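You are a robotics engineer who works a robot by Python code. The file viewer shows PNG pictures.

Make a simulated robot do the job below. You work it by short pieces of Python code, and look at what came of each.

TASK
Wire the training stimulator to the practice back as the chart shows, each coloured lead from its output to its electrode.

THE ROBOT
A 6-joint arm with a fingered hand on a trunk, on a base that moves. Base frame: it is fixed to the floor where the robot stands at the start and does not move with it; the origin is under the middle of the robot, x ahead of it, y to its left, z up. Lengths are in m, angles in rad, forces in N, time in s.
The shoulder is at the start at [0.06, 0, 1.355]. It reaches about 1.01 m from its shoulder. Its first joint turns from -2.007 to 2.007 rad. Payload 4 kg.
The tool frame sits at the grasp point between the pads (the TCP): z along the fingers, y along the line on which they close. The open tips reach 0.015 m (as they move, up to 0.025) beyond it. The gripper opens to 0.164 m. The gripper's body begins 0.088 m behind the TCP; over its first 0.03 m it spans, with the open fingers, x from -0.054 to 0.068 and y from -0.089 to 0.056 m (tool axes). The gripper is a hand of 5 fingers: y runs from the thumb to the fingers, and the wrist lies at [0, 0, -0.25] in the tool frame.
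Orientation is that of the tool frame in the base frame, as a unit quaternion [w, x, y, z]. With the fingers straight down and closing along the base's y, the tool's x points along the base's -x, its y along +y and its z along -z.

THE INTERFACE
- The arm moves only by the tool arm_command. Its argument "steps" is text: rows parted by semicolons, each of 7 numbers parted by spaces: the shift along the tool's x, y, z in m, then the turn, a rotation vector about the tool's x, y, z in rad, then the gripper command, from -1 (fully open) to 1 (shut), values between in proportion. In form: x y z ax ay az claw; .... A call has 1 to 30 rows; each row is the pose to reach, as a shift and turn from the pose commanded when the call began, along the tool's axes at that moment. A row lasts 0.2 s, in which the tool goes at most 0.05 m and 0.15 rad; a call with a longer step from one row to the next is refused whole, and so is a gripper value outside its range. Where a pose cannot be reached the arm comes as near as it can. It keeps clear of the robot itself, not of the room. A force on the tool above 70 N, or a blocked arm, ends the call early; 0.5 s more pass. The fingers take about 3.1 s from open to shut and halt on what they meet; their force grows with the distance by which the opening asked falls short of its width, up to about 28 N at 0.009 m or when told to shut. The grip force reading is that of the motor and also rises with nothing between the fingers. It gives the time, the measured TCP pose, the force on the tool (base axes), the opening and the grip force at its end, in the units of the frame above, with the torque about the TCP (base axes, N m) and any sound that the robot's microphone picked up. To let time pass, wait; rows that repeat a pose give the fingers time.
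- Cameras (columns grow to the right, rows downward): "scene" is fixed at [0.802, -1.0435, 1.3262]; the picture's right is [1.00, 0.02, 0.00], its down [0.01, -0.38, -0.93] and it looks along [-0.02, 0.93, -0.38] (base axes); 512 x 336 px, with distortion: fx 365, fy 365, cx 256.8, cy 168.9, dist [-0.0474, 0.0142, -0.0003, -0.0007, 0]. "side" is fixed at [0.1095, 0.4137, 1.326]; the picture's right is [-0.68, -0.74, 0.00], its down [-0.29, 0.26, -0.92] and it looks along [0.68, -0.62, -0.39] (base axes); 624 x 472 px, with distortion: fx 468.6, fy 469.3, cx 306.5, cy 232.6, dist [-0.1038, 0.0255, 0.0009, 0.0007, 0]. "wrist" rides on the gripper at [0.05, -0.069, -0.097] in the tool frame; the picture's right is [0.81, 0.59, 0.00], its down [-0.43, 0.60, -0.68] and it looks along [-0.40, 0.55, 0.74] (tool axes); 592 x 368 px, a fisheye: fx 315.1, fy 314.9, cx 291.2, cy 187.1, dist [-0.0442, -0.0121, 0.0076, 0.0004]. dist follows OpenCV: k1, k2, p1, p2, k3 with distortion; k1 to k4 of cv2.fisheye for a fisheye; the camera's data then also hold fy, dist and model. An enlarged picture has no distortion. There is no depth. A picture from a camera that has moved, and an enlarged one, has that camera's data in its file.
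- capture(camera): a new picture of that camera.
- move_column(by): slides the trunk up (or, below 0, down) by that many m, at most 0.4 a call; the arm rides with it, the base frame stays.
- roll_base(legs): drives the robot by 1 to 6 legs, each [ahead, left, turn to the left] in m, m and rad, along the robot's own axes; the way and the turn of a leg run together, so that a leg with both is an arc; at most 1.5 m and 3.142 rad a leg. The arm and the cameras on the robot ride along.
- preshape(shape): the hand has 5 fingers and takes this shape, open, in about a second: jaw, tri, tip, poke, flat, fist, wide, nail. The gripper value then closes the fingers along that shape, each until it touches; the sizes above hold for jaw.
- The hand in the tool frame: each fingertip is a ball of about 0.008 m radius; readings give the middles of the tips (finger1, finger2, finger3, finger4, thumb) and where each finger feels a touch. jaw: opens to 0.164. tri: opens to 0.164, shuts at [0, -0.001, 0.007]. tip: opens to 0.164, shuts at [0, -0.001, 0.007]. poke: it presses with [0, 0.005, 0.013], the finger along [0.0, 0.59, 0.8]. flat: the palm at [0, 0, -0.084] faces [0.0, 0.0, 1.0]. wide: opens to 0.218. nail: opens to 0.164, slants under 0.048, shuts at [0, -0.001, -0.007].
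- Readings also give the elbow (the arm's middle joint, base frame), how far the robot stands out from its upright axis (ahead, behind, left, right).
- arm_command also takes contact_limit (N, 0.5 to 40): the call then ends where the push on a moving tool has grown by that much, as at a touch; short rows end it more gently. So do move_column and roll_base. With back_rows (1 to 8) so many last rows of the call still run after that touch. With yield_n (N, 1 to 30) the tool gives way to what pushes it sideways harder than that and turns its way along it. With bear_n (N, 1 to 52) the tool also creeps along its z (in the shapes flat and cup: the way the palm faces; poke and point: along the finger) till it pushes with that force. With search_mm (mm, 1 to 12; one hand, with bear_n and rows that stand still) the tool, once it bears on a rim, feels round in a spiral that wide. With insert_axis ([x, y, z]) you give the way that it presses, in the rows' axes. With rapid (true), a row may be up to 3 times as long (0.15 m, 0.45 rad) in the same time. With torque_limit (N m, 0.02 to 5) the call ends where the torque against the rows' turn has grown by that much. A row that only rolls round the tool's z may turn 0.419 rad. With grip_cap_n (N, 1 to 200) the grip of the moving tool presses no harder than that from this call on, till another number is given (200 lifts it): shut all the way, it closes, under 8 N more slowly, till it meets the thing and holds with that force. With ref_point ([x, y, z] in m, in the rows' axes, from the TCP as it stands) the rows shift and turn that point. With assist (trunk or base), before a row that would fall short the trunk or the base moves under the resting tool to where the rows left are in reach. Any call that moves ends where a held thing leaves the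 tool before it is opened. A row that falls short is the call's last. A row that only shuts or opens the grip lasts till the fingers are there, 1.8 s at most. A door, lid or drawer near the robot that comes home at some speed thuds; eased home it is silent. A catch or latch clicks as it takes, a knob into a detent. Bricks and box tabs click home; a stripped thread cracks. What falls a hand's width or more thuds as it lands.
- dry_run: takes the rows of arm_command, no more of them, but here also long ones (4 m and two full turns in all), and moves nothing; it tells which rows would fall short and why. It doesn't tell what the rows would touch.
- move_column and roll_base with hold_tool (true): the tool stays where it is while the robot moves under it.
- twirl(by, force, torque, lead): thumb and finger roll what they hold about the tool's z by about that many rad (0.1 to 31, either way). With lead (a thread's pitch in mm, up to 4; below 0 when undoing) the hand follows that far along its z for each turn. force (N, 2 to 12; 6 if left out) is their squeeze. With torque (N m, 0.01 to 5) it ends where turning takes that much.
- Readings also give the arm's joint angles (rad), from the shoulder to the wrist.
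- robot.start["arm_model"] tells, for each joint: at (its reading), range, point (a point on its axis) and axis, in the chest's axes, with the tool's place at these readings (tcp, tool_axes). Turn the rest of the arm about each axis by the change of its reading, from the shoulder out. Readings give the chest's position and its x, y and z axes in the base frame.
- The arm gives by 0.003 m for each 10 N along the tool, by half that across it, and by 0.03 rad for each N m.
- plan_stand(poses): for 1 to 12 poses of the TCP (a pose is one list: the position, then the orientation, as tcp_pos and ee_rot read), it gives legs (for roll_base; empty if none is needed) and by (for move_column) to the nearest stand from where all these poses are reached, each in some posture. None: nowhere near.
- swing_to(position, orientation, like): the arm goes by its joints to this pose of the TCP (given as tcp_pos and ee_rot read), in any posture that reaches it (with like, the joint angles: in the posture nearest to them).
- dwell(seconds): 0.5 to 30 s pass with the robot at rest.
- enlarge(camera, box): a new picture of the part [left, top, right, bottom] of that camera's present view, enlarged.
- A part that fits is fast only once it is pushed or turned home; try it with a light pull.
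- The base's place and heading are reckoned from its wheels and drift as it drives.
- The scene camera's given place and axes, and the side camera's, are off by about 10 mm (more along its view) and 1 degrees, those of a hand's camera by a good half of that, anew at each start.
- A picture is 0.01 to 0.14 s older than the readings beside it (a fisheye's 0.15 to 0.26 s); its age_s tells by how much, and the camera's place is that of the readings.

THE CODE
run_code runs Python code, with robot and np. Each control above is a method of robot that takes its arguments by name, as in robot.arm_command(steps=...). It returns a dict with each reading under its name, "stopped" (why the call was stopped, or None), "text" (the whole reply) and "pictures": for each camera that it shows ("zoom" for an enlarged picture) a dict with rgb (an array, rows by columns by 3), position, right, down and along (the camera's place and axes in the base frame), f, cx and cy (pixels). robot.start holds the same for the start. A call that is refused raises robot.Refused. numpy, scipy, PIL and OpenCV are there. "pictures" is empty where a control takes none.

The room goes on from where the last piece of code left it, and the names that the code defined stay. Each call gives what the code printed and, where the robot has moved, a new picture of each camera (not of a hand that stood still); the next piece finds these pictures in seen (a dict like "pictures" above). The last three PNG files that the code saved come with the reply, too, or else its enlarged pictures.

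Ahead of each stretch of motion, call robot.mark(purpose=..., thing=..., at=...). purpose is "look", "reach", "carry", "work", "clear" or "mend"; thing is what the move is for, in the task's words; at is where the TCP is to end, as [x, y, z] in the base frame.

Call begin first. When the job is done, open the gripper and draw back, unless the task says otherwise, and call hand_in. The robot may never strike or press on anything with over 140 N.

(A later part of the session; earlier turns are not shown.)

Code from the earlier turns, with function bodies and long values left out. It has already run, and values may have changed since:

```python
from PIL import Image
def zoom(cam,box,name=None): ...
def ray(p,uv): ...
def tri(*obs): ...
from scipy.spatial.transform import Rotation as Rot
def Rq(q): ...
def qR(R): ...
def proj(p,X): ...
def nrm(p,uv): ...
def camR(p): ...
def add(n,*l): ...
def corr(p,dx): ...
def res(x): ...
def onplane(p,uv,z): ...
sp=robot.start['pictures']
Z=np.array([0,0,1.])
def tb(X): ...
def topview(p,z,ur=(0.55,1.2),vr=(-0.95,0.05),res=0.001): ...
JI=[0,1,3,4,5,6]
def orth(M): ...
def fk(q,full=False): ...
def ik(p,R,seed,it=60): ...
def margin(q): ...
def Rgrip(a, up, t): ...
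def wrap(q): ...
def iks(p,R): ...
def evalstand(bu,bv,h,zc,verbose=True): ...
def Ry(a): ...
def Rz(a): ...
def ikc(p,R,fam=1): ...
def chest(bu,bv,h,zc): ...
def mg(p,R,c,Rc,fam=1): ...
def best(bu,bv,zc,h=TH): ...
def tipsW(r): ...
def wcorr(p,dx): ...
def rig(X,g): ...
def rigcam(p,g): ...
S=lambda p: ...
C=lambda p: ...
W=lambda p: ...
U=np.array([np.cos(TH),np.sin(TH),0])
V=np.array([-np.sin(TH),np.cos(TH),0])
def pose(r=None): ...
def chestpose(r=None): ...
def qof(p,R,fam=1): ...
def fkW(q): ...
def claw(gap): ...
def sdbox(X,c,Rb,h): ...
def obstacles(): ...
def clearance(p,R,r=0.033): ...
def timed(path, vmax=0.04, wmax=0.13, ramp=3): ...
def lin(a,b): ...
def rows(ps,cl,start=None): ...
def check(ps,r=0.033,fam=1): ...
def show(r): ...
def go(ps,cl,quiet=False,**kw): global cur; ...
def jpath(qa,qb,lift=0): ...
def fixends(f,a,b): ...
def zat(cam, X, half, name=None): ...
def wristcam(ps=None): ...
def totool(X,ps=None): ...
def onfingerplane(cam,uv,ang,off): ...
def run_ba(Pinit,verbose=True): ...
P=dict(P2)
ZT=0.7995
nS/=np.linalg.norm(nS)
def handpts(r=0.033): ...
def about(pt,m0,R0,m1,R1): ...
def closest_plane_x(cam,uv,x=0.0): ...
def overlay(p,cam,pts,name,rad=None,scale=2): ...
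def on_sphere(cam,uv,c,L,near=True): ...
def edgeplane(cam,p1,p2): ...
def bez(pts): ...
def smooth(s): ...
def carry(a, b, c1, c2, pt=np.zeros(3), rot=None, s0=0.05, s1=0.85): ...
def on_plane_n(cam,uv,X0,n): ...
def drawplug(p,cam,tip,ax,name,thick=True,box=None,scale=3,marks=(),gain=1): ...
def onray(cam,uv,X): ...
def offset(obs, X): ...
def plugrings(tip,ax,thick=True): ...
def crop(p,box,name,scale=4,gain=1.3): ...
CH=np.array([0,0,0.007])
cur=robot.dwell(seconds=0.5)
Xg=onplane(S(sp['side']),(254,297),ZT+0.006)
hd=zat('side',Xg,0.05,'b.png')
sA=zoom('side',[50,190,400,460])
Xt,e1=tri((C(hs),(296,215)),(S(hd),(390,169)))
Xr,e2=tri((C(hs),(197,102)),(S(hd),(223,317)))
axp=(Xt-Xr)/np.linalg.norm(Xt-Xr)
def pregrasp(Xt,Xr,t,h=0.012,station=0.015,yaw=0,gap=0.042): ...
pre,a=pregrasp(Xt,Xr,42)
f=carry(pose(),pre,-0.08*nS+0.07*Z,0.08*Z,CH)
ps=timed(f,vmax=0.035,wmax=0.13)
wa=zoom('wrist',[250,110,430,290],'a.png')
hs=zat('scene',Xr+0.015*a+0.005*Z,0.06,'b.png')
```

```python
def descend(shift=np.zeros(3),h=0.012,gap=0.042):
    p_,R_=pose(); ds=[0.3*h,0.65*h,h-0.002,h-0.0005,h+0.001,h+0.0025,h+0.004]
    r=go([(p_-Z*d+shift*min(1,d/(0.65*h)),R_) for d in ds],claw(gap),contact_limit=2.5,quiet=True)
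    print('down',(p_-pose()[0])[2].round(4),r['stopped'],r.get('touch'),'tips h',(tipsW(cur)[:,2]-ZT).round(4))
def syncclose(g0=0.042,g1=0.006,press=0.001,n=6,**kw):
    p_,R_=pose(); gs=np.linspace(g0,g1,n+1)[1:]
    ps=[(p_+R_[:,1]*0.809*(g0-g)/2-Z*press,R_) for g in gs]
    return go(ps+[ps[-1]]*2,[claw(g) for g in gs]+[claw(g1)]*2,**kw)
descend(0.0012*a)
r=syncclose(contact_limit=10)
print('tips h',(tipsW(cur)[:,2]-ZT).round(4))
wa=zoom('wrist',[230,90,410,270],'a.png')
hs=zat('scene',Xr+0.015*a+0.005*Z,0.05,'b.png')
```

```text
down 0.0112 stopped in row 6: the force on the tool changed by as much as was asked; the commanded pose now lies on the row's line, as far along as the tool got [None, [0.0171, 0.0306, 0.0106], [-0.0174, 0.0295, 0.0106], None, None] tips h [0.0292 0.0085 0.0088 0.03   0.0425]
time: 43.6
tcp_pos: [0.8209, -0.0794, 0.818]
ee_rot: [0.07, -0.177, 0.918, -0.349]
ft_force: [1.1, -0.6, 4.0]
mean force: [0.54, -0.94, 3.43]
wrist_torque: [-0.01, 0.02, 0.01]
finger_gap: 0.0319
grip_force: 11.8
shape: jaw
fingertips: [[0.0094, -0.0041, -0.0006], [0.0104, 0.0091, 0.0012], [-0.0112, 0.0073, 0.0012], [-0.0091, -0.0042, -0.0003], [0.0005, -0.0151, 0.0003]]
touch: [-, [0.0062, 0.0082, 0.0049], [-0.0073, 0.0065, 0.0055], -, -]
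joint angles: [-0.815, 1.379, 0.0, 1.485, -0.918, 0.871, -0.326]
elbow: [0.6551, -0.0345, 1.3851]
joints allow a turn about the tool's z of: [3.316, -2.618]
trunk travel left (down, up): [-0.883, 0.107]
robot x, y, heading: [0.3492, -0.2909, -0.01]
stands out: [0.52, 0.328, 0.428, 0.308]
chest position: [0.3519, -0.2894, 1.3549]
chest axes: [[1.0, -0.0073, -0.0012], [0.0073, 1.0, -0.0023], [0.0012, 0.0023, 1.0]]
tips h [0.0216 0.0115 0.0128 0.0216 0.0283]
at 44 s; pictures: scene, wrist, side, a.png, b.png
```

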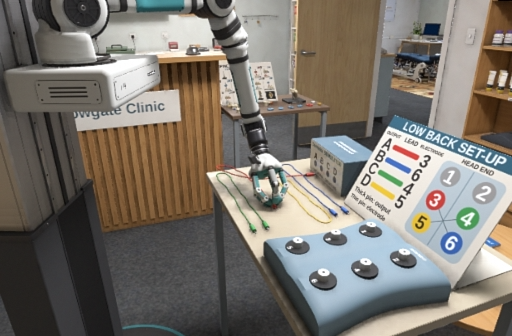

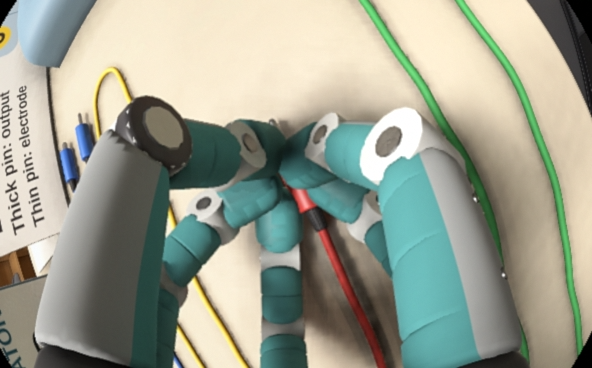

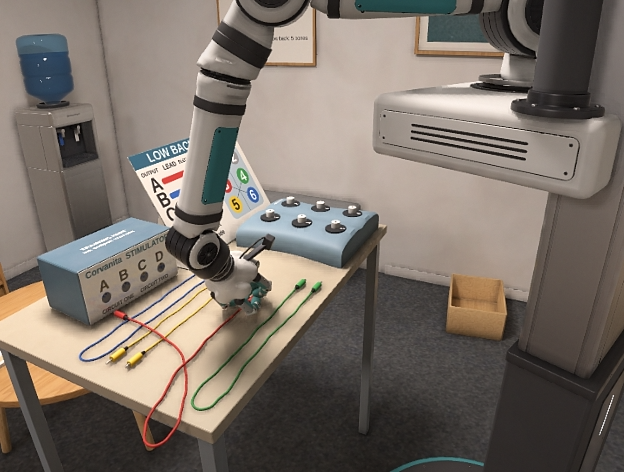

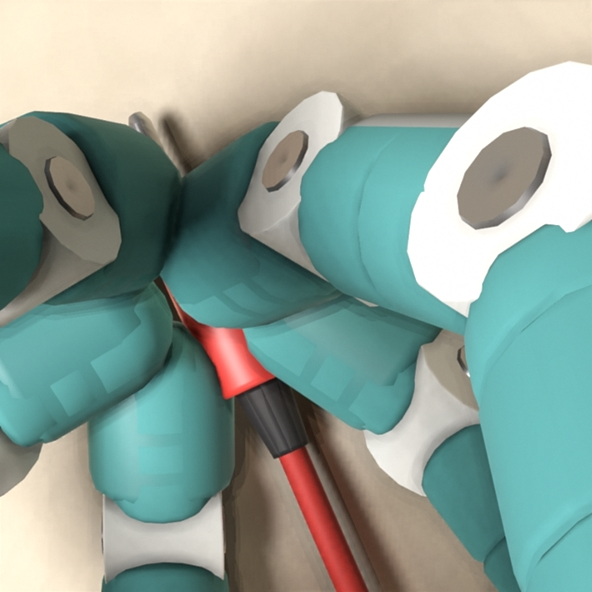

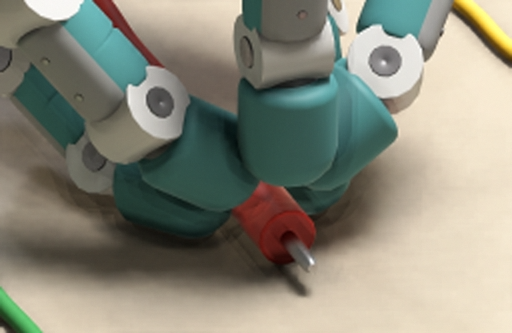

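```python
robot.mark(purpose="carry",thing="red lead's thin plug to electrode 3",at=[float(x) for x in P['E3']+0.04*Z])
p_,R_=pose()
r=go([(p_+Z*d,R_) for d in (0.004,0.013,0.025)],claw(0.006))
wa=zoom('wrist',[230,90,410,270],'a.png')
hs=zat('scene',Xr+0.02*a+0.025*Z,0.05,'b.png'); hd=zat('side',Xr+0.02*a+0.025*Z,0.06,'c.png')
```

```text
time: 45.1
tcp_pos: [0.822, -0.0801, 0.8416]
ee_rot: [0.071, -0.177, 0.918, -0.349]
ft_force: [0.4, -0.5, -0.5]
wrist_torque: [-0.01, 0.0, -0.01]
finger_gap: 0.0319
grip_force: 12.2
shape: jaw
fingertips: [[0.0094, -0.0041, -0.0006], [0.0116, 0.0097, 0.0007], [-0.0111, 0.0091, 0.001], [-0.0091, -0.0042, -0.0003], [0.0005, -0.0151, 0.0003]]
touch: [-, [0.0069, 0.0089, 0.0054], [-0.0068, 0.0076, 0.0061], -, -]
joint angles: [-0.815, 1.311, 0.0, 1.548, -0.915, 0.873, -0.332]
elbow: [0.6521, -0.0364, 1.4068]
joints allow a turn about the tool's z of: [3.316, -2.618]
trunk travel left (down, up): [-0.883, 0.107]
robot x, y, heading: [0.3492, -0.2908, -0.01]
stands out: [0.52, 0.328, 0.427, 0.308]
chest position: [0.352, -0.2891, 1.3549]
chest axes: [[1.0, -0.0073, -0.0013], [0.0072, 1.0, -0.0024], [0.0013, 0.0024, 1.0]]
at 46 s; pictures: scene, wrist, side, a.png, b.png, c.png
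```

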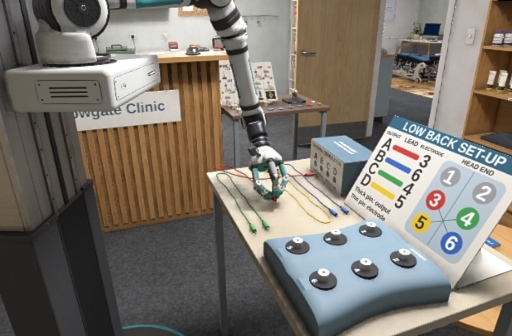

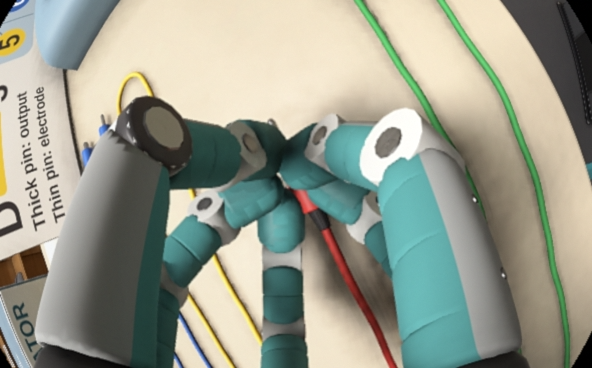

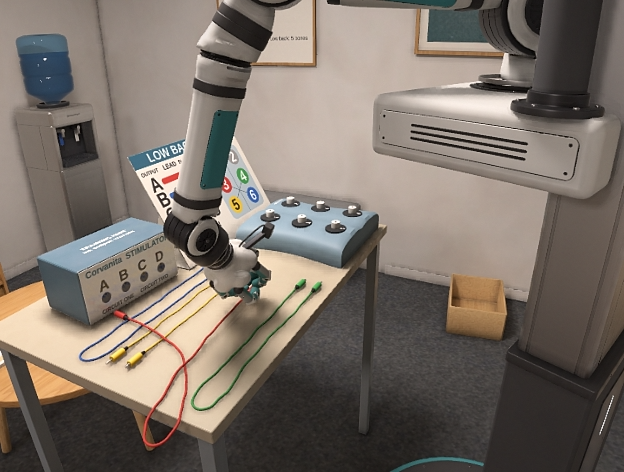

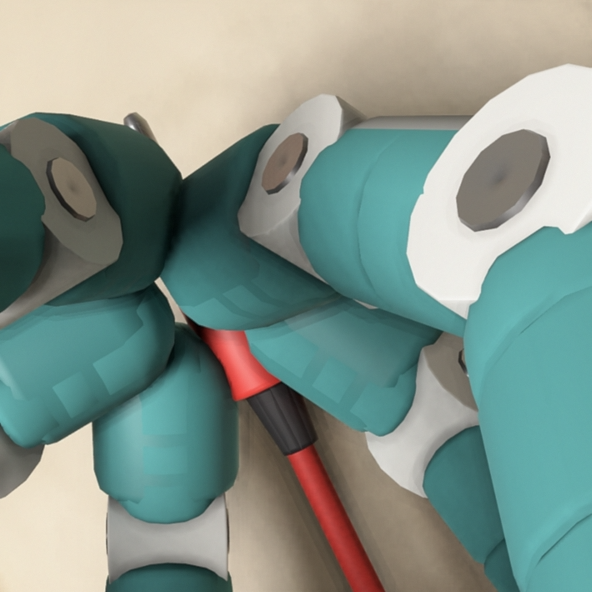

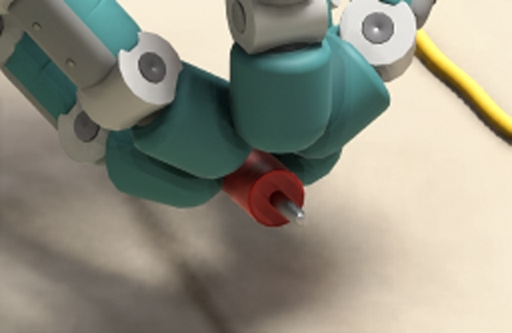

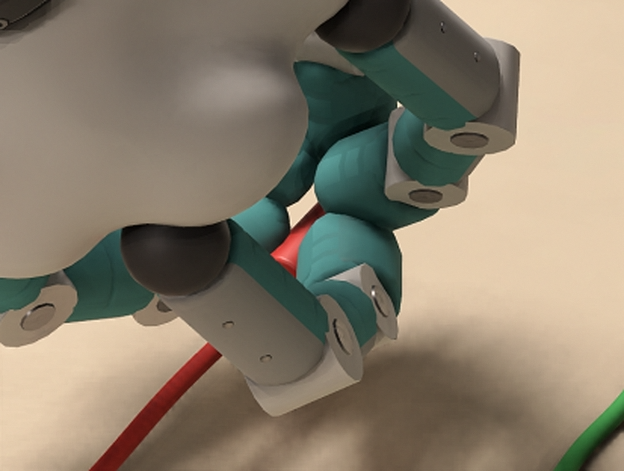

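```python
X,e=tri((W(wa),(131,116)),(C(hs),(301,217))); print('tip',totool(X),e)
Xf=onray(C(hs),(276,198),X)
o,d=ray(W(wa),(301,449)); 
Xr2=closest_plane_x(W(wa),(301,449),0.0); Xt2=closest_plane_x(W(wa),(131,116),0.0); print('x=0:',Xt2,Xr2,np.linalg.norm(Xt2-Xr2),np.degrees(np.arctan2((Xt2-Xr2)[2],-(Xt2-Xr2)[1])))
for xx in (0.001,0.002): 
    Xr3=closest_plane_x(W(wa),(301,449),xx); Xt3=closest_plane_x(W(wa),(131,116),xx); print(xx,Xt3,Xr3,np.linalg.norm(Xt3-Xr3),np.degrees(np.arctan2((Xt3-Xr3)[2],-(Xt3-Xr3)[1])))
p_,R_=pose()
Xr3=closest_plane_x(W(wa),(301,449),totool(X)[0]); axT=totool(X)-Xr3; axT/=np.linalg.norm(axT)
drawplug(hs,C(hs),onray(C(hs),(301,217),X),R_@axT,'a.png',thick=False,box=(150,110,350,250),scale=5)
drawplug(hd,S(hd),X,R_@axT,'b.png',thick=False,box=(150,110,450,400),scale=3)
```

```text
tip [ 0.0017 -0.0156  0.0246] [4.269418839447625e-05, 4.2694188394696424e-05]
x=0: [ 0.     -0.0139  0.0288] [ 0.      0.0267 -0.0042] 0.0522663188111767 39.05810528999673
0.001 [ 0.001  -0.0149  0.0263] [ 0.001   0.0248 -0.006 ] 0.05116757133470361 39.05810528999672
0.002 [ 0.002  -0.0159  0.0238] [ 0.002   0.0229 -0.0078] 0.05006882385823052 39.05810528999673
at 46 s; pictures: a.png, b.png
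```

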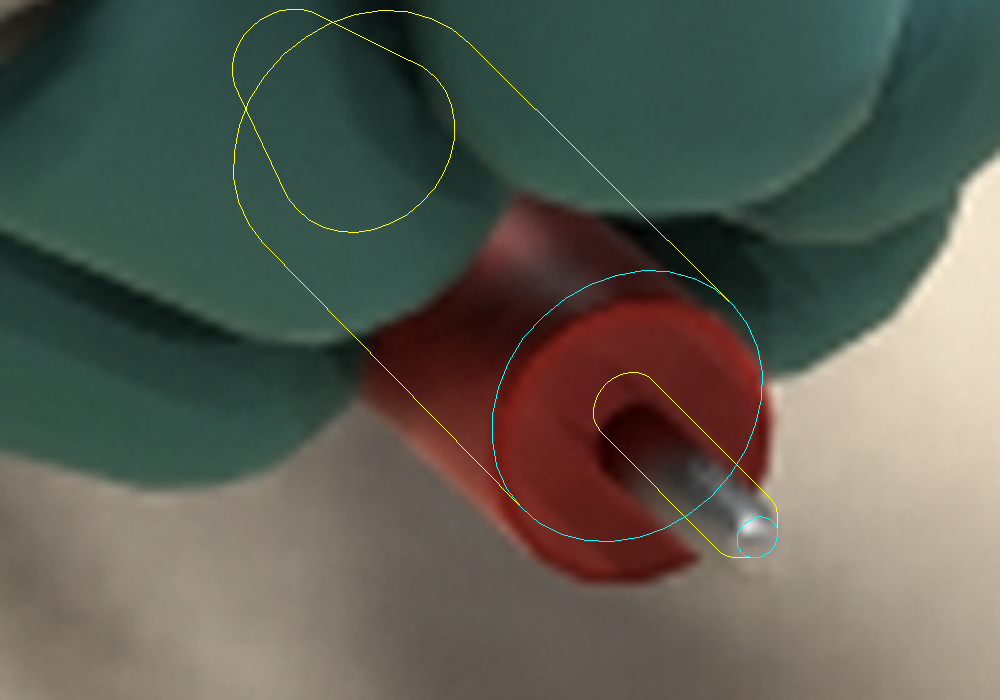

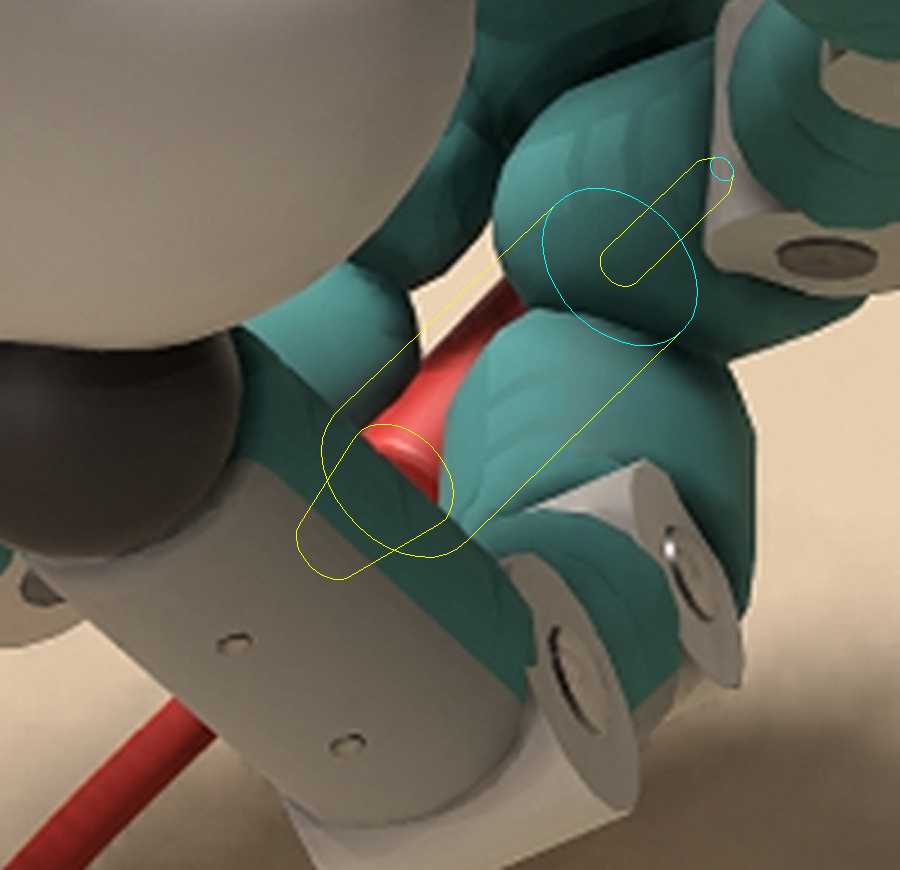

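```python
_ob=obstacles
def obstacles():
    o=_ob()
    for k in range(1,7): o['E%d'%k]=(P['E%d'%k]-0.01*Z,np.stack([U,V,Z],1),np.array([.011,.011,.01]))
    return o
TIP=np.array([0.0015,-0.0154,0.025])
up3=Rz(-0.75)@(-V); R3=Rgrip(-Z,up3,np.radians(40))
pre3=(P['E3']+0.015*Z-R3@TIP,R3)
def jrot(a,b,fam=1,qa=None,qb=None):
    qa=qof(*a,fam) if qa is None else qa; qb=qof(*b,fam) if qb is None else qb
    g=fixends(jpath(qa,qb),a,b); return lambda s:g(s)[1]
f=carry(pose(),pre3,0.15*Z-0.03*V,0.07*Z+0.03*V,TIP,s0=0.08,s1=0.95)
ps=timed(f,vmax=0.03,wmax=0.11); check(ps,0.018)
AXT=np.array([0,-0.82,0.57])
print(np.array([np.r_[tb(p+R@TIP),(R@AXT)@np.stack([U,V,Z],1),qof(p,R)[4:]] for p,R in ps])[::2].round(2))
print(robot.dry_run(steps=rows(ps,claw(0.006)))['text'])
```

```text
rows 21 min margin [1.1429 1.0649 0.5269 1.6821 0.4389 0.3203] min|j5| 0.19 max dq [0.0908 0.1081 0.1047 0.5701 0.1064 0.5979]
{'table': 0.0269, 'stim': 0.1573, 'chart': 0.1795, 'back': 0.0328, 'E1': 0.0751, 'E2': 0.0899, 'E3': 0.0173, 'E4': 0.0527, 'E5': 0.046, 'E6': 0.0461} end q [ 0.4683  1.2069  1.5394  1.1756  0.9749 -2.6605]
[[ 0.73 -0.41  0.04  0.01 -0.99  0.12 -0.92  0.87 -0.33]
 [ 0.73 -0.42  0.07 -0.   -0.99  0.1  -0.93  0.85 -0.34]
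 [ 0.74 -0.45  0.11 -0.07 -0.99 -0.08 -0.95  0.66 -0.34]
 [ 0.74 -0.48  0.13 -0.13 -0.95 -0.27 -0.91  0.45 -0.43]
 [ 0.75 -0.51  0.14 -0.17 -0.87 -0.45 -0.65  0.26 -0.74]
 [ 0.75 -0.55  0.15 -0.19 -0.76 -0.62  0.3   0.19 -1.75]
 [ 0.75 -0.58  0.15 -0.19 -0.62 -0.76  0.96  0.33 -2.45]
 [ 0.76 -0.61  0.14 -0.16 -0.45 -0.88  1.12  0.54 -2.64]
 [ 0.76 -0.64  0.13 -0.12 -0.27 -0.95  1.16  0.75 -2.68]
 [ 0.76 -0.66  0.11 -0.07 -0.1  -0.99  1.18  0.94 -2.67]
 [ 0.76 -0.68  0.1  -0.06 -0.07 -0.99  1.18  0.97 -2.66]]
every row is in reach
fingertips at the last pose, as now bent (base frame): [[0.947, -0.357, 0.925], [0.949, -0.346, 0.934], [0.969, -0.355, 0.933], [0.964, -0.363, 0.925], [0.953, -0.365, 0.915]]
at 48 s; pictures: scene, wrist, side
```

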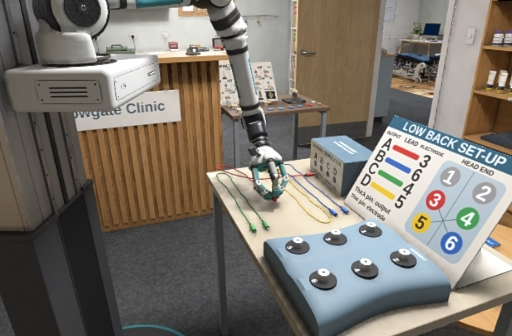

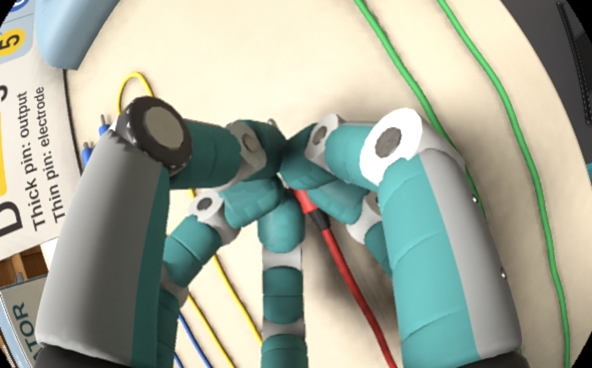

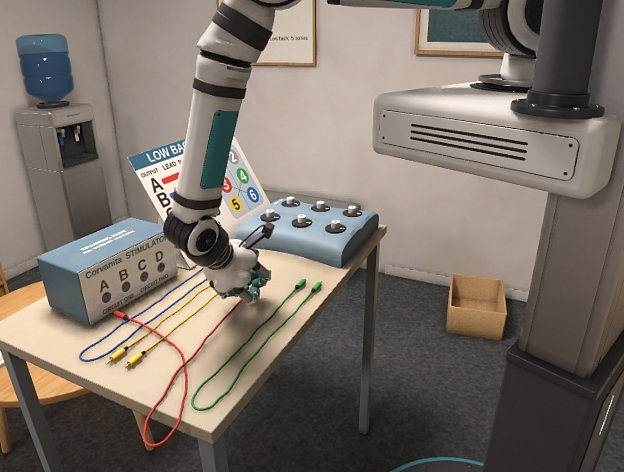

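```python
def timed(path,vmax=0.04,wmax=0.13,ramp=3,qmax=0.22,fam=1):
    ss=np.linspace(0,1,201); ps=[path(s) for s in ss]; qs=[qof(p,R,fam) for p,R in ps]
    dq=[0 if (a is None or b is None) else np.abs((a-b+np.pi)%(2*np.pi)-np.pi).max() for a,b in zip(qs[:-1],qs[1:])]
    d=[max(np.linalg.norm(b[0]-a[0])/vmax,np.linalg.norm(Rot.from_matrix(a[1].T@b[1]).as_rotvec())/wmax,x/qmax) for a,b,x in zip(ps[:-1],ps[1:],dq)]
    cum=np.r_[0,np.cumsum(d)]+1e-9*ss; n=1
    while True:
        w=np.array([min(1,(i+1)/(ramp+1),(n-i)/(ramp+1)) for i in range(n)])
        if w.sum()>=cum[-1]: break
        n+=1
    return [path(np.interp(x,cum,ss)) for x in np.cumsum(w)/w.sum()*cum[-1]]
def blend(f1,f2,w):
    def g(s):
        A,B=f1(s),f2(s); return A@Rot.from_rotvec(w*Rot.from_matrix(A.T@B).as_rotvec()).as_matrix()
    return g
st_=pose()
rot=blend(lambda s:lin(st_,pre3)(s)[1],jrot(st_,pre3),0.25)
f=carry(st_,pre3,0.15*Z-0.03*V,0.07*Z+0.03*V,TIP,rot=rot,s0=0.08,s1=0.95)
ps=timed(f,vmax=0.03,wmax=0.11); check(ps,0.018)
assert len(ps)<=30
r=go(ps,claw(0.006))
tipW=pose()[0]+pose()[1]@TIP
hs=zat('scene',P['E3']+0.025*Z,0.06,'a.png'); hd=zat('side',P['E3']+0.025*Z,0.06,'b.png'); wa=zoom('wrist',[200,50,380,230],'c.png')
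for c_,p in((C,hs),(S,hd),(W,wa)): print(proj(c_(p),np.array([tipW,P['E3']])))
```

```text
rows 22 min margin [1.1428 1.1282 0.6929 1.6823 0.4389 0.34  ] min|j5| 0.48 max dq [0.0822 0.0931 0.0716 0.1941 0.0715 0.2111]
{'table': 0.0268, 'stim': 0.1548, 'chart': 0.1795, 'back': 0.0328, 'E1': 0.0751, 'E2': 0.0899, 'E3': 0.0173, 'E4': 0.0527, 'E5': 0.046, 'E6': 0.0461} end q [ 0.4683  1.2069  1.5394  1.1756  0.9749 -2.6605]
time: 54.8
tcp_pos: [0.9556, -0.3568, 0.9267]
ee_rot: [0.076, 0.168, 0.892, 0.414]
ft_force: [-0.8, 0.0, 0.6]
wrist_torque: [-0.01, 0.02, 0.02]
finger_gap: 0.0319
grip_force: 12.0
shape: jaw
fingertips: [[0.0094, -0.0041, -0.0006], [0.0111, 0.0082, 0.0008], [-0.0112, 0.0101, 0.0008], [-0.0091, -0.0042, -0.0003], [0.0005, -0.0151, 0.0003]]
touch: [-, [0.0073, 0.0087, 0.0057], [-0.0065, 0.0076, 0.0066], -, -]
joint angles: [0.466, 1.196, 0.0, 1.553, 1.173, 0.969, -2.66]
elbow: [0.7161, -0.4498, 1.45]
joints allow a turn about the tool's z of: [5.585, -0.349]
trunk travel left (down, up): [-0.883, 0.107]
robot x, y, heading: [0.3492, -0.2908, -0.01]
stands out: [0.651, 0.328, 0.308, 0.308]
chest position: [0.3532, -0.291, 1.3553]
chest axes: [[1.0, -0.0073, -0.0019], [0.0073, 1.0, 0.0002], [0.0019, -0.0002, 1.0]]
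[[250.223  197.4792]
 [249.4582 254.2564]]
[[311.7385 281.3979]
 [309.1959 353.1353]]
[[231.726  261.5112]
 [178.3067 166.7229]]
at 55 s; pictures: scene, wrist, side, a.png, b.png, c.png
```

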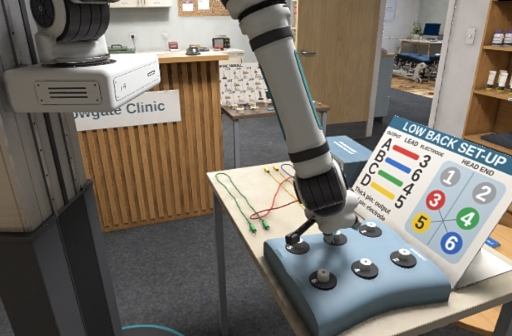

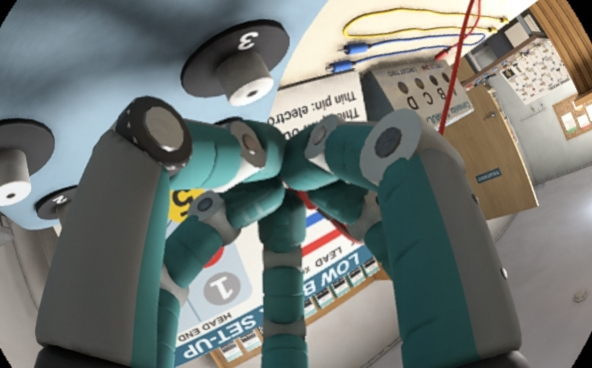

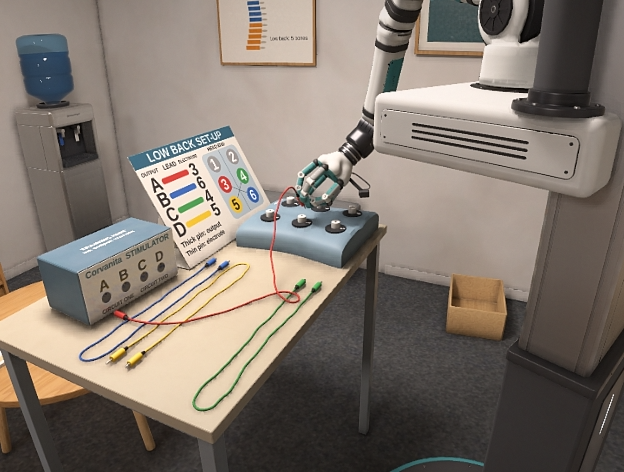

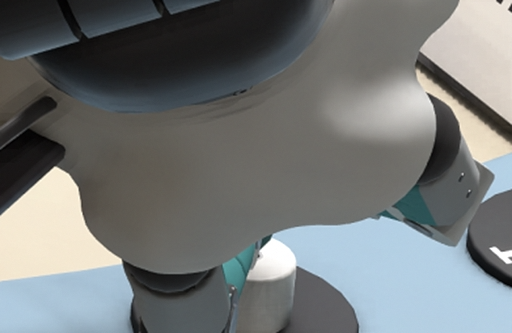

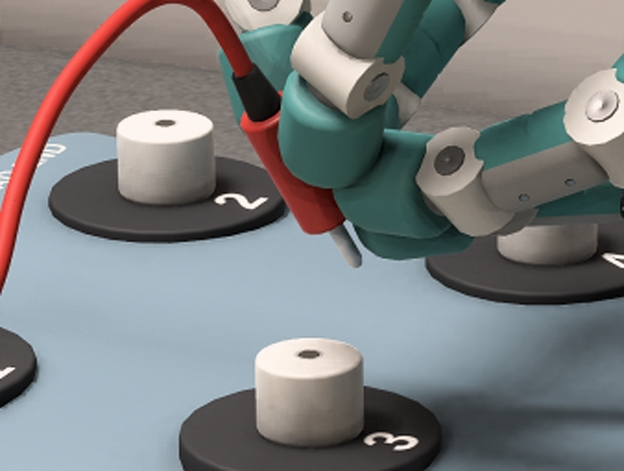

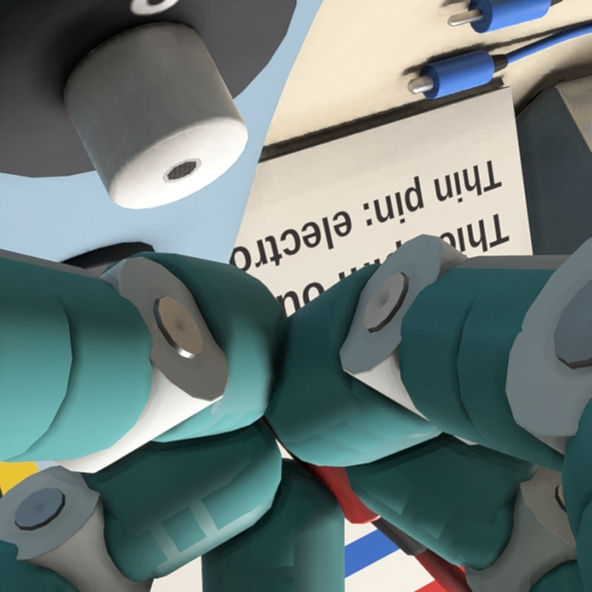

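```python
p_,R_=pose()
Xr2,e=tri((W(wa),(420,553)),(S(hd),(245,75))); print('relief end',totool(Xr2),e)
for xx in (-0.002,0,0.002):
    T_=closest_plane_x(S(hd),(359,266),xx); print(xx,'tip',T_,np.linalg.norm(T_-totool(Xr2)),'t',np.degrees(np.arctan2((T_-totool(Xr2))[2],-(T_-totool(Xr2))[1])))
H3,e=tri((W(wa),(183,170)),(S(hd),(309,354))); print('hole',H3,H3-P['E3'],e,totool(H3))
hd2=zat('side',P['E3']+0.025*Z,0.045)
T_=closest_plane_x(S(hd),(359,266),0); axT=T_-totool(Xr2); axT/=np.linalg.norm(axT)
drawplug(hd2,S(hd2),p_+R_@T_,R_@axT,'a.png',thick=False,box=(150,0,600,440),scale=2,marks=list(tipsW(cur)))
print(ray(S(hd),(359,266))[1]@R_)
```

```text
relief end [0.0024 0.0291 0.0051] [0.0011405562754406558, 0.0011405562754406948]
-0.002 tip [-0.002  -0.0226  0.0159] 0.053018148173051505 t 11.770386163798271
0 tip [ 0.     -0.0215  0.016 ] 0.05183101469162053 t 12.118469181880775
0.002 tip [ 0.002  -0.0204  0.016 ] 0.05071911706366852 t 12.481074407915996
hole [ 0.9582 -0.3472  0.8834] [-0.0003  0.0004  0.0003] [0.00032846014730645093, 0.0003284601473064364] [ 0.0009 -0.0266  0.0355]
[-0.8752 -0.4821 -0.0401]
at 57 s; pictures: a.png
```

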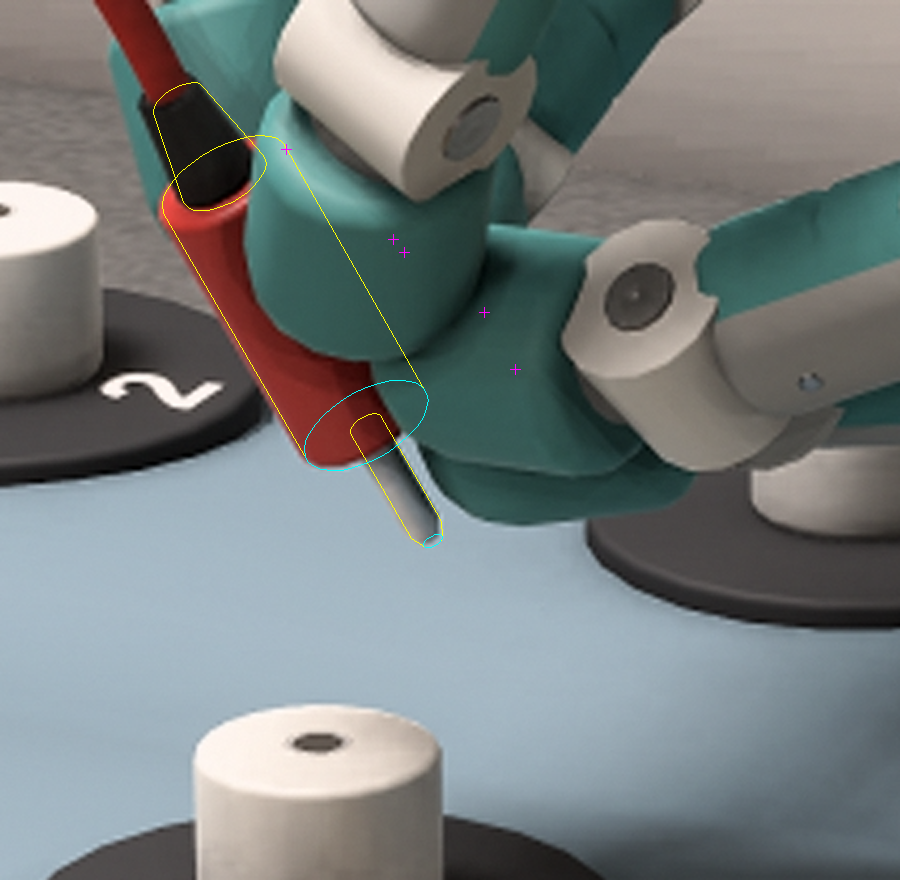

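```python
TIP=np.array([0.0003,-0.0213,0.016]); AXT=np.array([0,-np.cos(np.radians(12)),np.sin(np.radians(12))])
p_,R_=pose(); axW=R_@AXT; tipW=p_+R_@TIP
R2=Rot.from_rotvec(R_[:,0]*np.radians(-2)).as_matrix()@R_
print('t_hand',[np.degrees(np.arcsin(-Rr[2,2])) for Rr in (R_,R2)])
if -R2[2,2]<-R_[2,2]: R2=Rot.from_rotvec(R_[:,0]*np.radians(2)).as_matrix()@R_
f=about(TIP,tipW,R_,H3-0.0033*axW,R2)
r=go([f(s) for s in (0.15,0.45,0.75,0.93,1)],claw(0.006),contact_limit=2)
tipW=pose()[0]+pose()[1]@TIP
hd=zat('side',P['E3']+0.012*Z,0.04); wa=zoom('wrist',[200,70,340,210],'b.png')
crop(hd,(190,120,440,370),'a.png',gain=1.0)
for c_,p in((S,hd),(W,wa)): print(proj(c_(p),np.array([tipW,H3])))
```

```text
t_hand [np.float64(40.24303591997567), np.float64(38.24305654009562)]
time: 60.9
tcp_pos: [0.9608, -0.3444, 0.9131]
ee_rot: [0.073, 0.169, 0.898, 0.399]
ft_force: [0.1, 0.1, -0.4]
wrist_torque: [-0.03, 0.01, 0.0]
finger_gap: 0.0319
grip_force: 12.0
shape: jaw
fingertips: [[0.0094, -0.0041, -0.0006], [0.0111, 0.0082, 0.0008], [-0.0112, 0.0101, 0.0008], [-0.0091, -0.0042, -0.0003], [0.0005, -0.0151, 0.0003]]
touch: [-, [0.0065, 0.0083, 0.0048], [-0.007, 0.0074, 0.0069], -, -]
joint angles: [0.433, 1.213, 0.0, 1.546, 1.187, 0.927, -2.655]
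elbow: [0.7215, -0.4397, 1.4424]
joints allow a turn about the tool's z of: [5.585, -0.349]
trunk travel left (down, up): [-0.883, 0.107]
robot x, y, heading: [0.3492, -0.2908, -0.01]
stands out: [0.655, 0.328, 0.308, 0.308]
chest position: [0.3532, -0.2909, 1.3553]
chest axes: [[1.0, -0.0073, -0.0019], [0.0073, 1.0, 0.0001], [0.0019, -0.0001, 1.0]]
[[299.6381 278.9753]
 [307.883  296.7302]]
[[248.0051 265.0472]
 [236.3648 230.0812]]
at 61 s; pictures: scene, wrist, side, b.png, a.png
```

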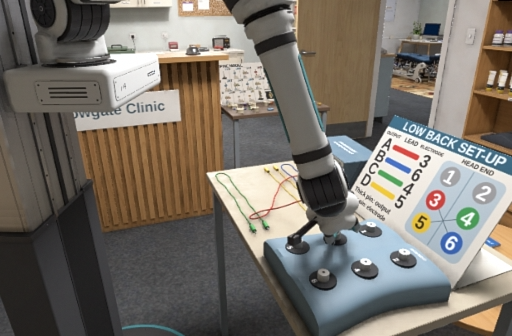

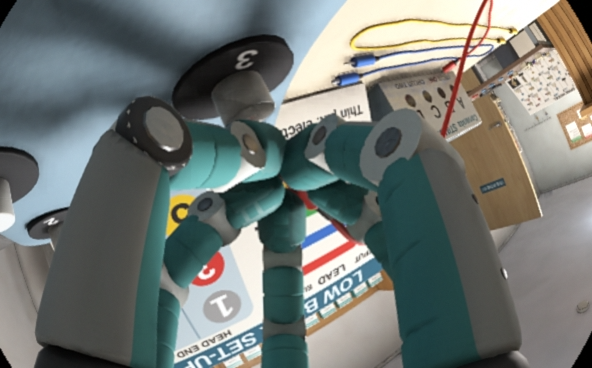

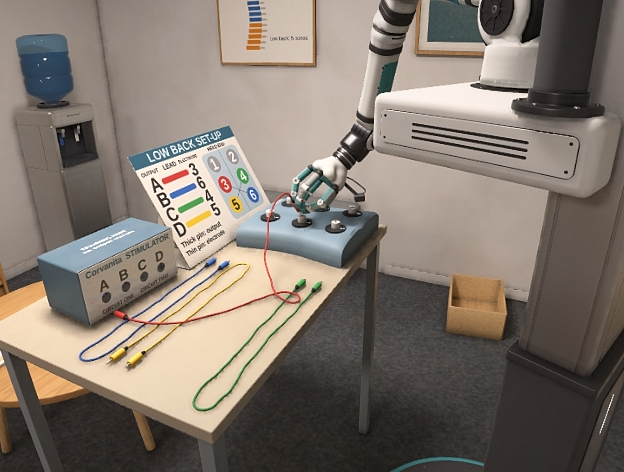

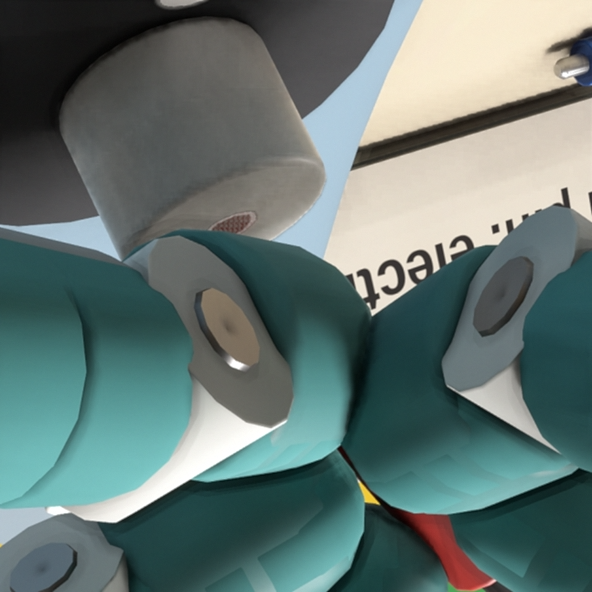

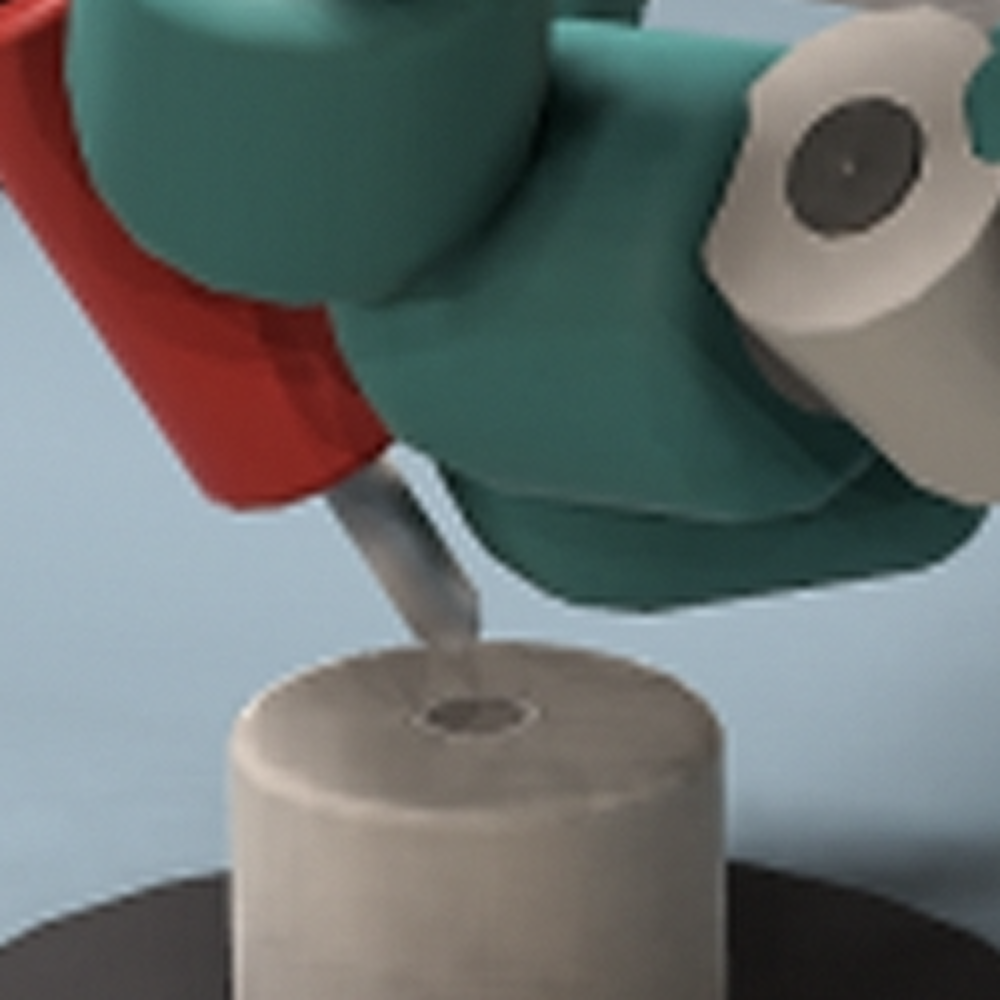

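```python
robot.mark(purpose="work",thing="red lead's thin plug into electrode 3",at=[float(x) for x in pose()[0]-0.015*Z])
p_,R_=pose(); axW=R_@AXT
ds=[-0.0015*Z,-0.003*Z,-0.003*Z+0.001*axW,-0.003*Z+0.002*axW,-0.003*Z+0.0024*axW]
r=go([(p_+d,R_) for d in ds],claw(0.006),contact_limit=2)
hd=zat('side',P['E3']+0.012*Z,0.04); wa=zoom('wrist',[200,70,340,210],'b.png')
crop(hd,(190,120,440,370),'a.png',gain=1.0)
```

```text
time: 63.4
tcp_pos: [0.9599, -0.3454, 0.908]
ee_rot: [0.073, 0.168, 0.898, 0.4]
ft_force: [-0.5, -0.7, -0.2]
wrist_torque: [-0.02, 0.03, 0.0]
finger_gap: 0.0319
grip_force: 11.9
shape: jaw
fingertips: [[0.0094, -0.0041, -0.0006], [0.0111, 0.0082, 0.0008], [-0.0112, 0.0101, 0.0008], [-0.0087, -0.0034, -0.0007], [0.0005, -0.0151, 0.0003]]
touch: [-, [0.0067, 0.0075, 0.0065], [-0.0073, 0.0083, 0.0083], -, -]
joint angles: [0.435, 1.225, 0.0, 1.536, 1.189, 0.925, -2.658]
elbow: [0.7239, -0.4387, 1.4389]
joints allow a turn about the tool's z of: [5.585, -0.349]
trunk travel left (down, up): [-0.883, 0.107]
robot x, y, heading: [0.3492, -0.2908, -0.01]
stands out: [0.655, 0.328, 0.308, 0.308]
chest position: [0.3531, -0.291, 1.3553]
chest axes: [[1.0, -0.0073, -0.0018], [0.0073, 1.0, 0.0001], [0.0018, -0.0002, 1.0]]
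at 64 s; pictures: scene, wrist, side, b.png, a.png
```

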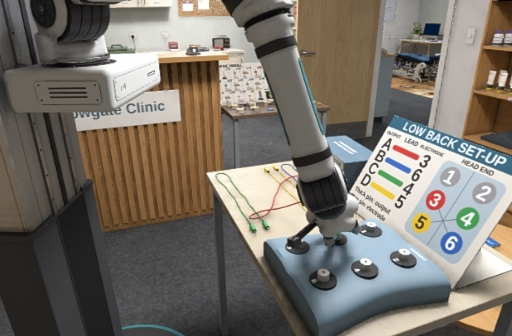

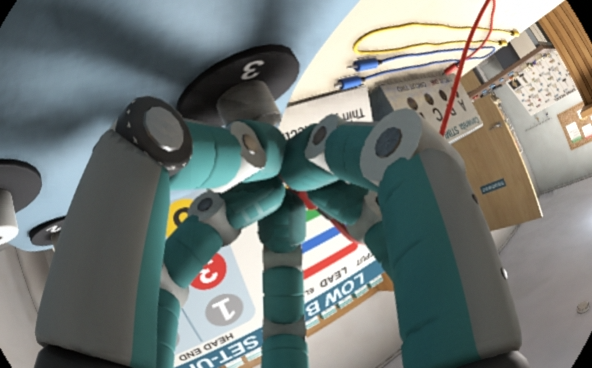

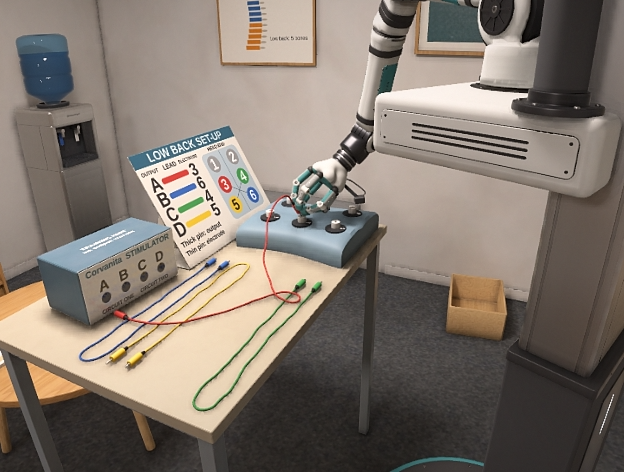

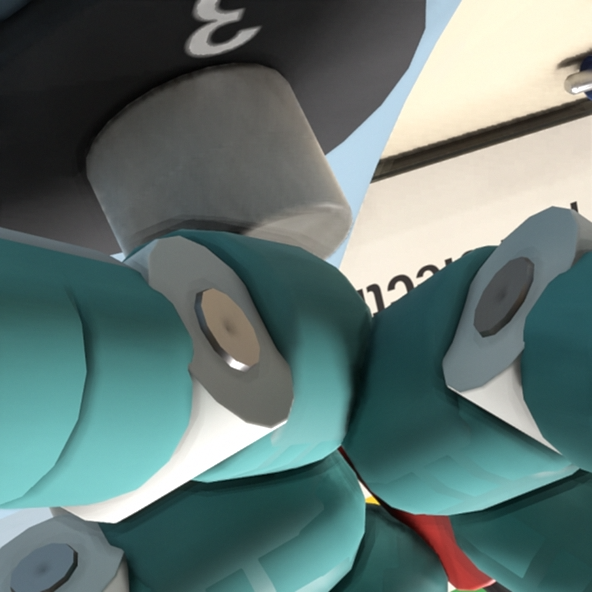

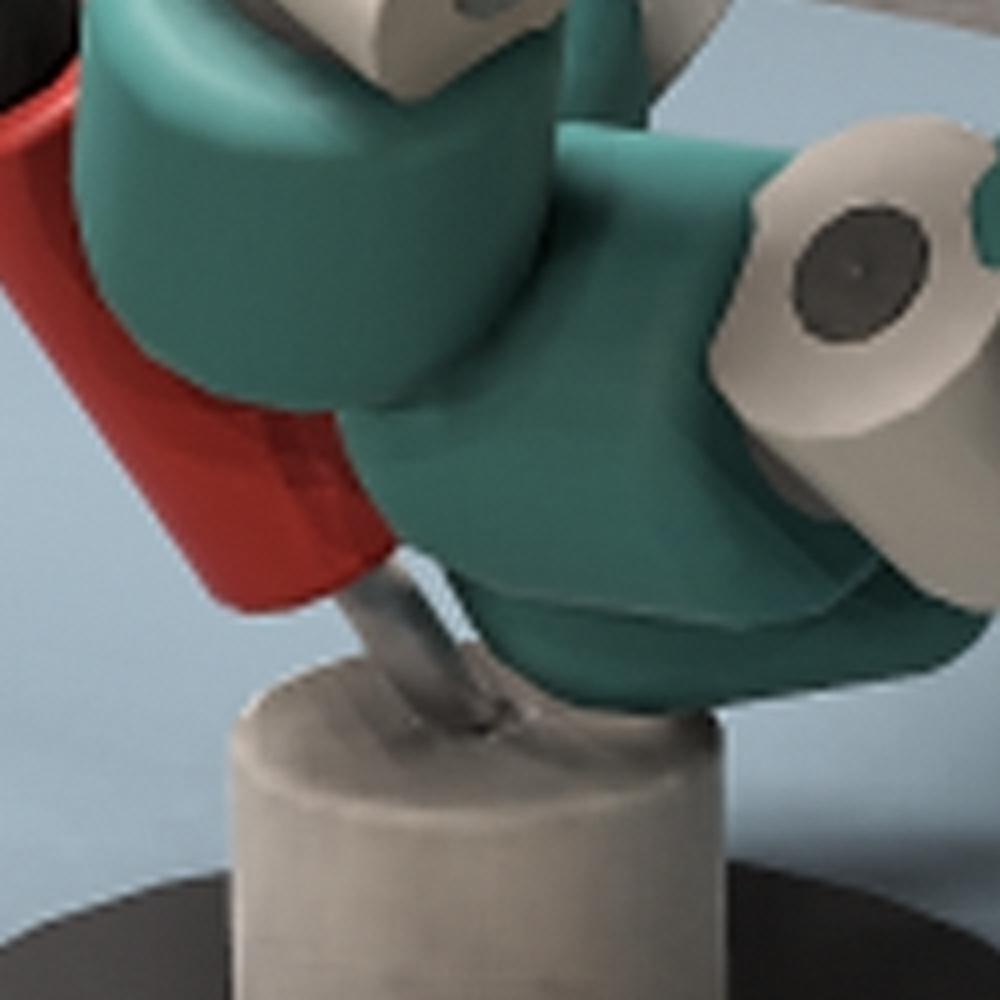

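```python
p_,R_=pose(); axW=R_@AXT; th0=np.arccos(-axW[2]); hh=axW.copy();hh[2]=0;hh/=np.linalg.norm(hh); L=0.029
print(np.degrees(th0),hh@U,hh@V)
def arc(th,sink): return -(L-sink)*np.sin(th)*hh+(L-sink)*np.cos(th)*Z
ps=[(p_+arc(th0*(1-s*0.6),0.0014*s)-arc(th0,0),R_) for s in (0.1,0.25,0.4,0.55,0.7,0.85,1)]
r=go(ps,claw(0.006),contact_limit=3)
hd=zat('side',P['E3']+0.012*Z,0.04)
crop(hd,(190,70,470,350),'a.png',gain=1.0,scale=3)
```

```text
30.01602097490588 -0.6819861602965444 -0.7313650778947377
time: 67.3
tcp_pos: [0.9572, -0.3518, 0.9099]
ee_rot: [0.074, 0.17, 0.898, 0.399]
ft_force: [-0.2, 0.8, -1.1]
wrist_torque: [-0.03, 0.01, 0.0]
finger_gap: 0.0319
grip_force: 12.2
shape: jaw
fingertips: [[0.0094, -0.0041, -0.0006], [0.0111, 0.0082, 0.0008], [-0.0112, 0.0101, 0.0008], [-0.0087, -0.0034, -0.0007], [0.0005, -0.0151, 0.0003]]
touch: [-, [0.007, 0.0081, 0.0054], [-0.0054, 0.0096, 0.008], -, -]
joint angles: [0.45, 1.222, 0.0, 1.539, 1.175, 0.932, -2.658]
elbow: [0.7192, -0.4431, 1.4383]
joints allow a turn about the tool's z of: [5.585, -0.349]
trunk travel left (down, up): [-0.883, 0.107]
robot x, y, heading: [0.3492, -0.2908, -0.01]
stands out: [0.652, 0.328, 0.308, 0.308]
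chest position: [0.3531, -0.291, 1.3553]
chest axes: [[1.0, -0.0073, -0.0019], [0.0073, 1.0, 0.0002], [0.0019, -0.0002, 1.0]]
at 67 s; pictures: scene, wrist, side, a.png
```

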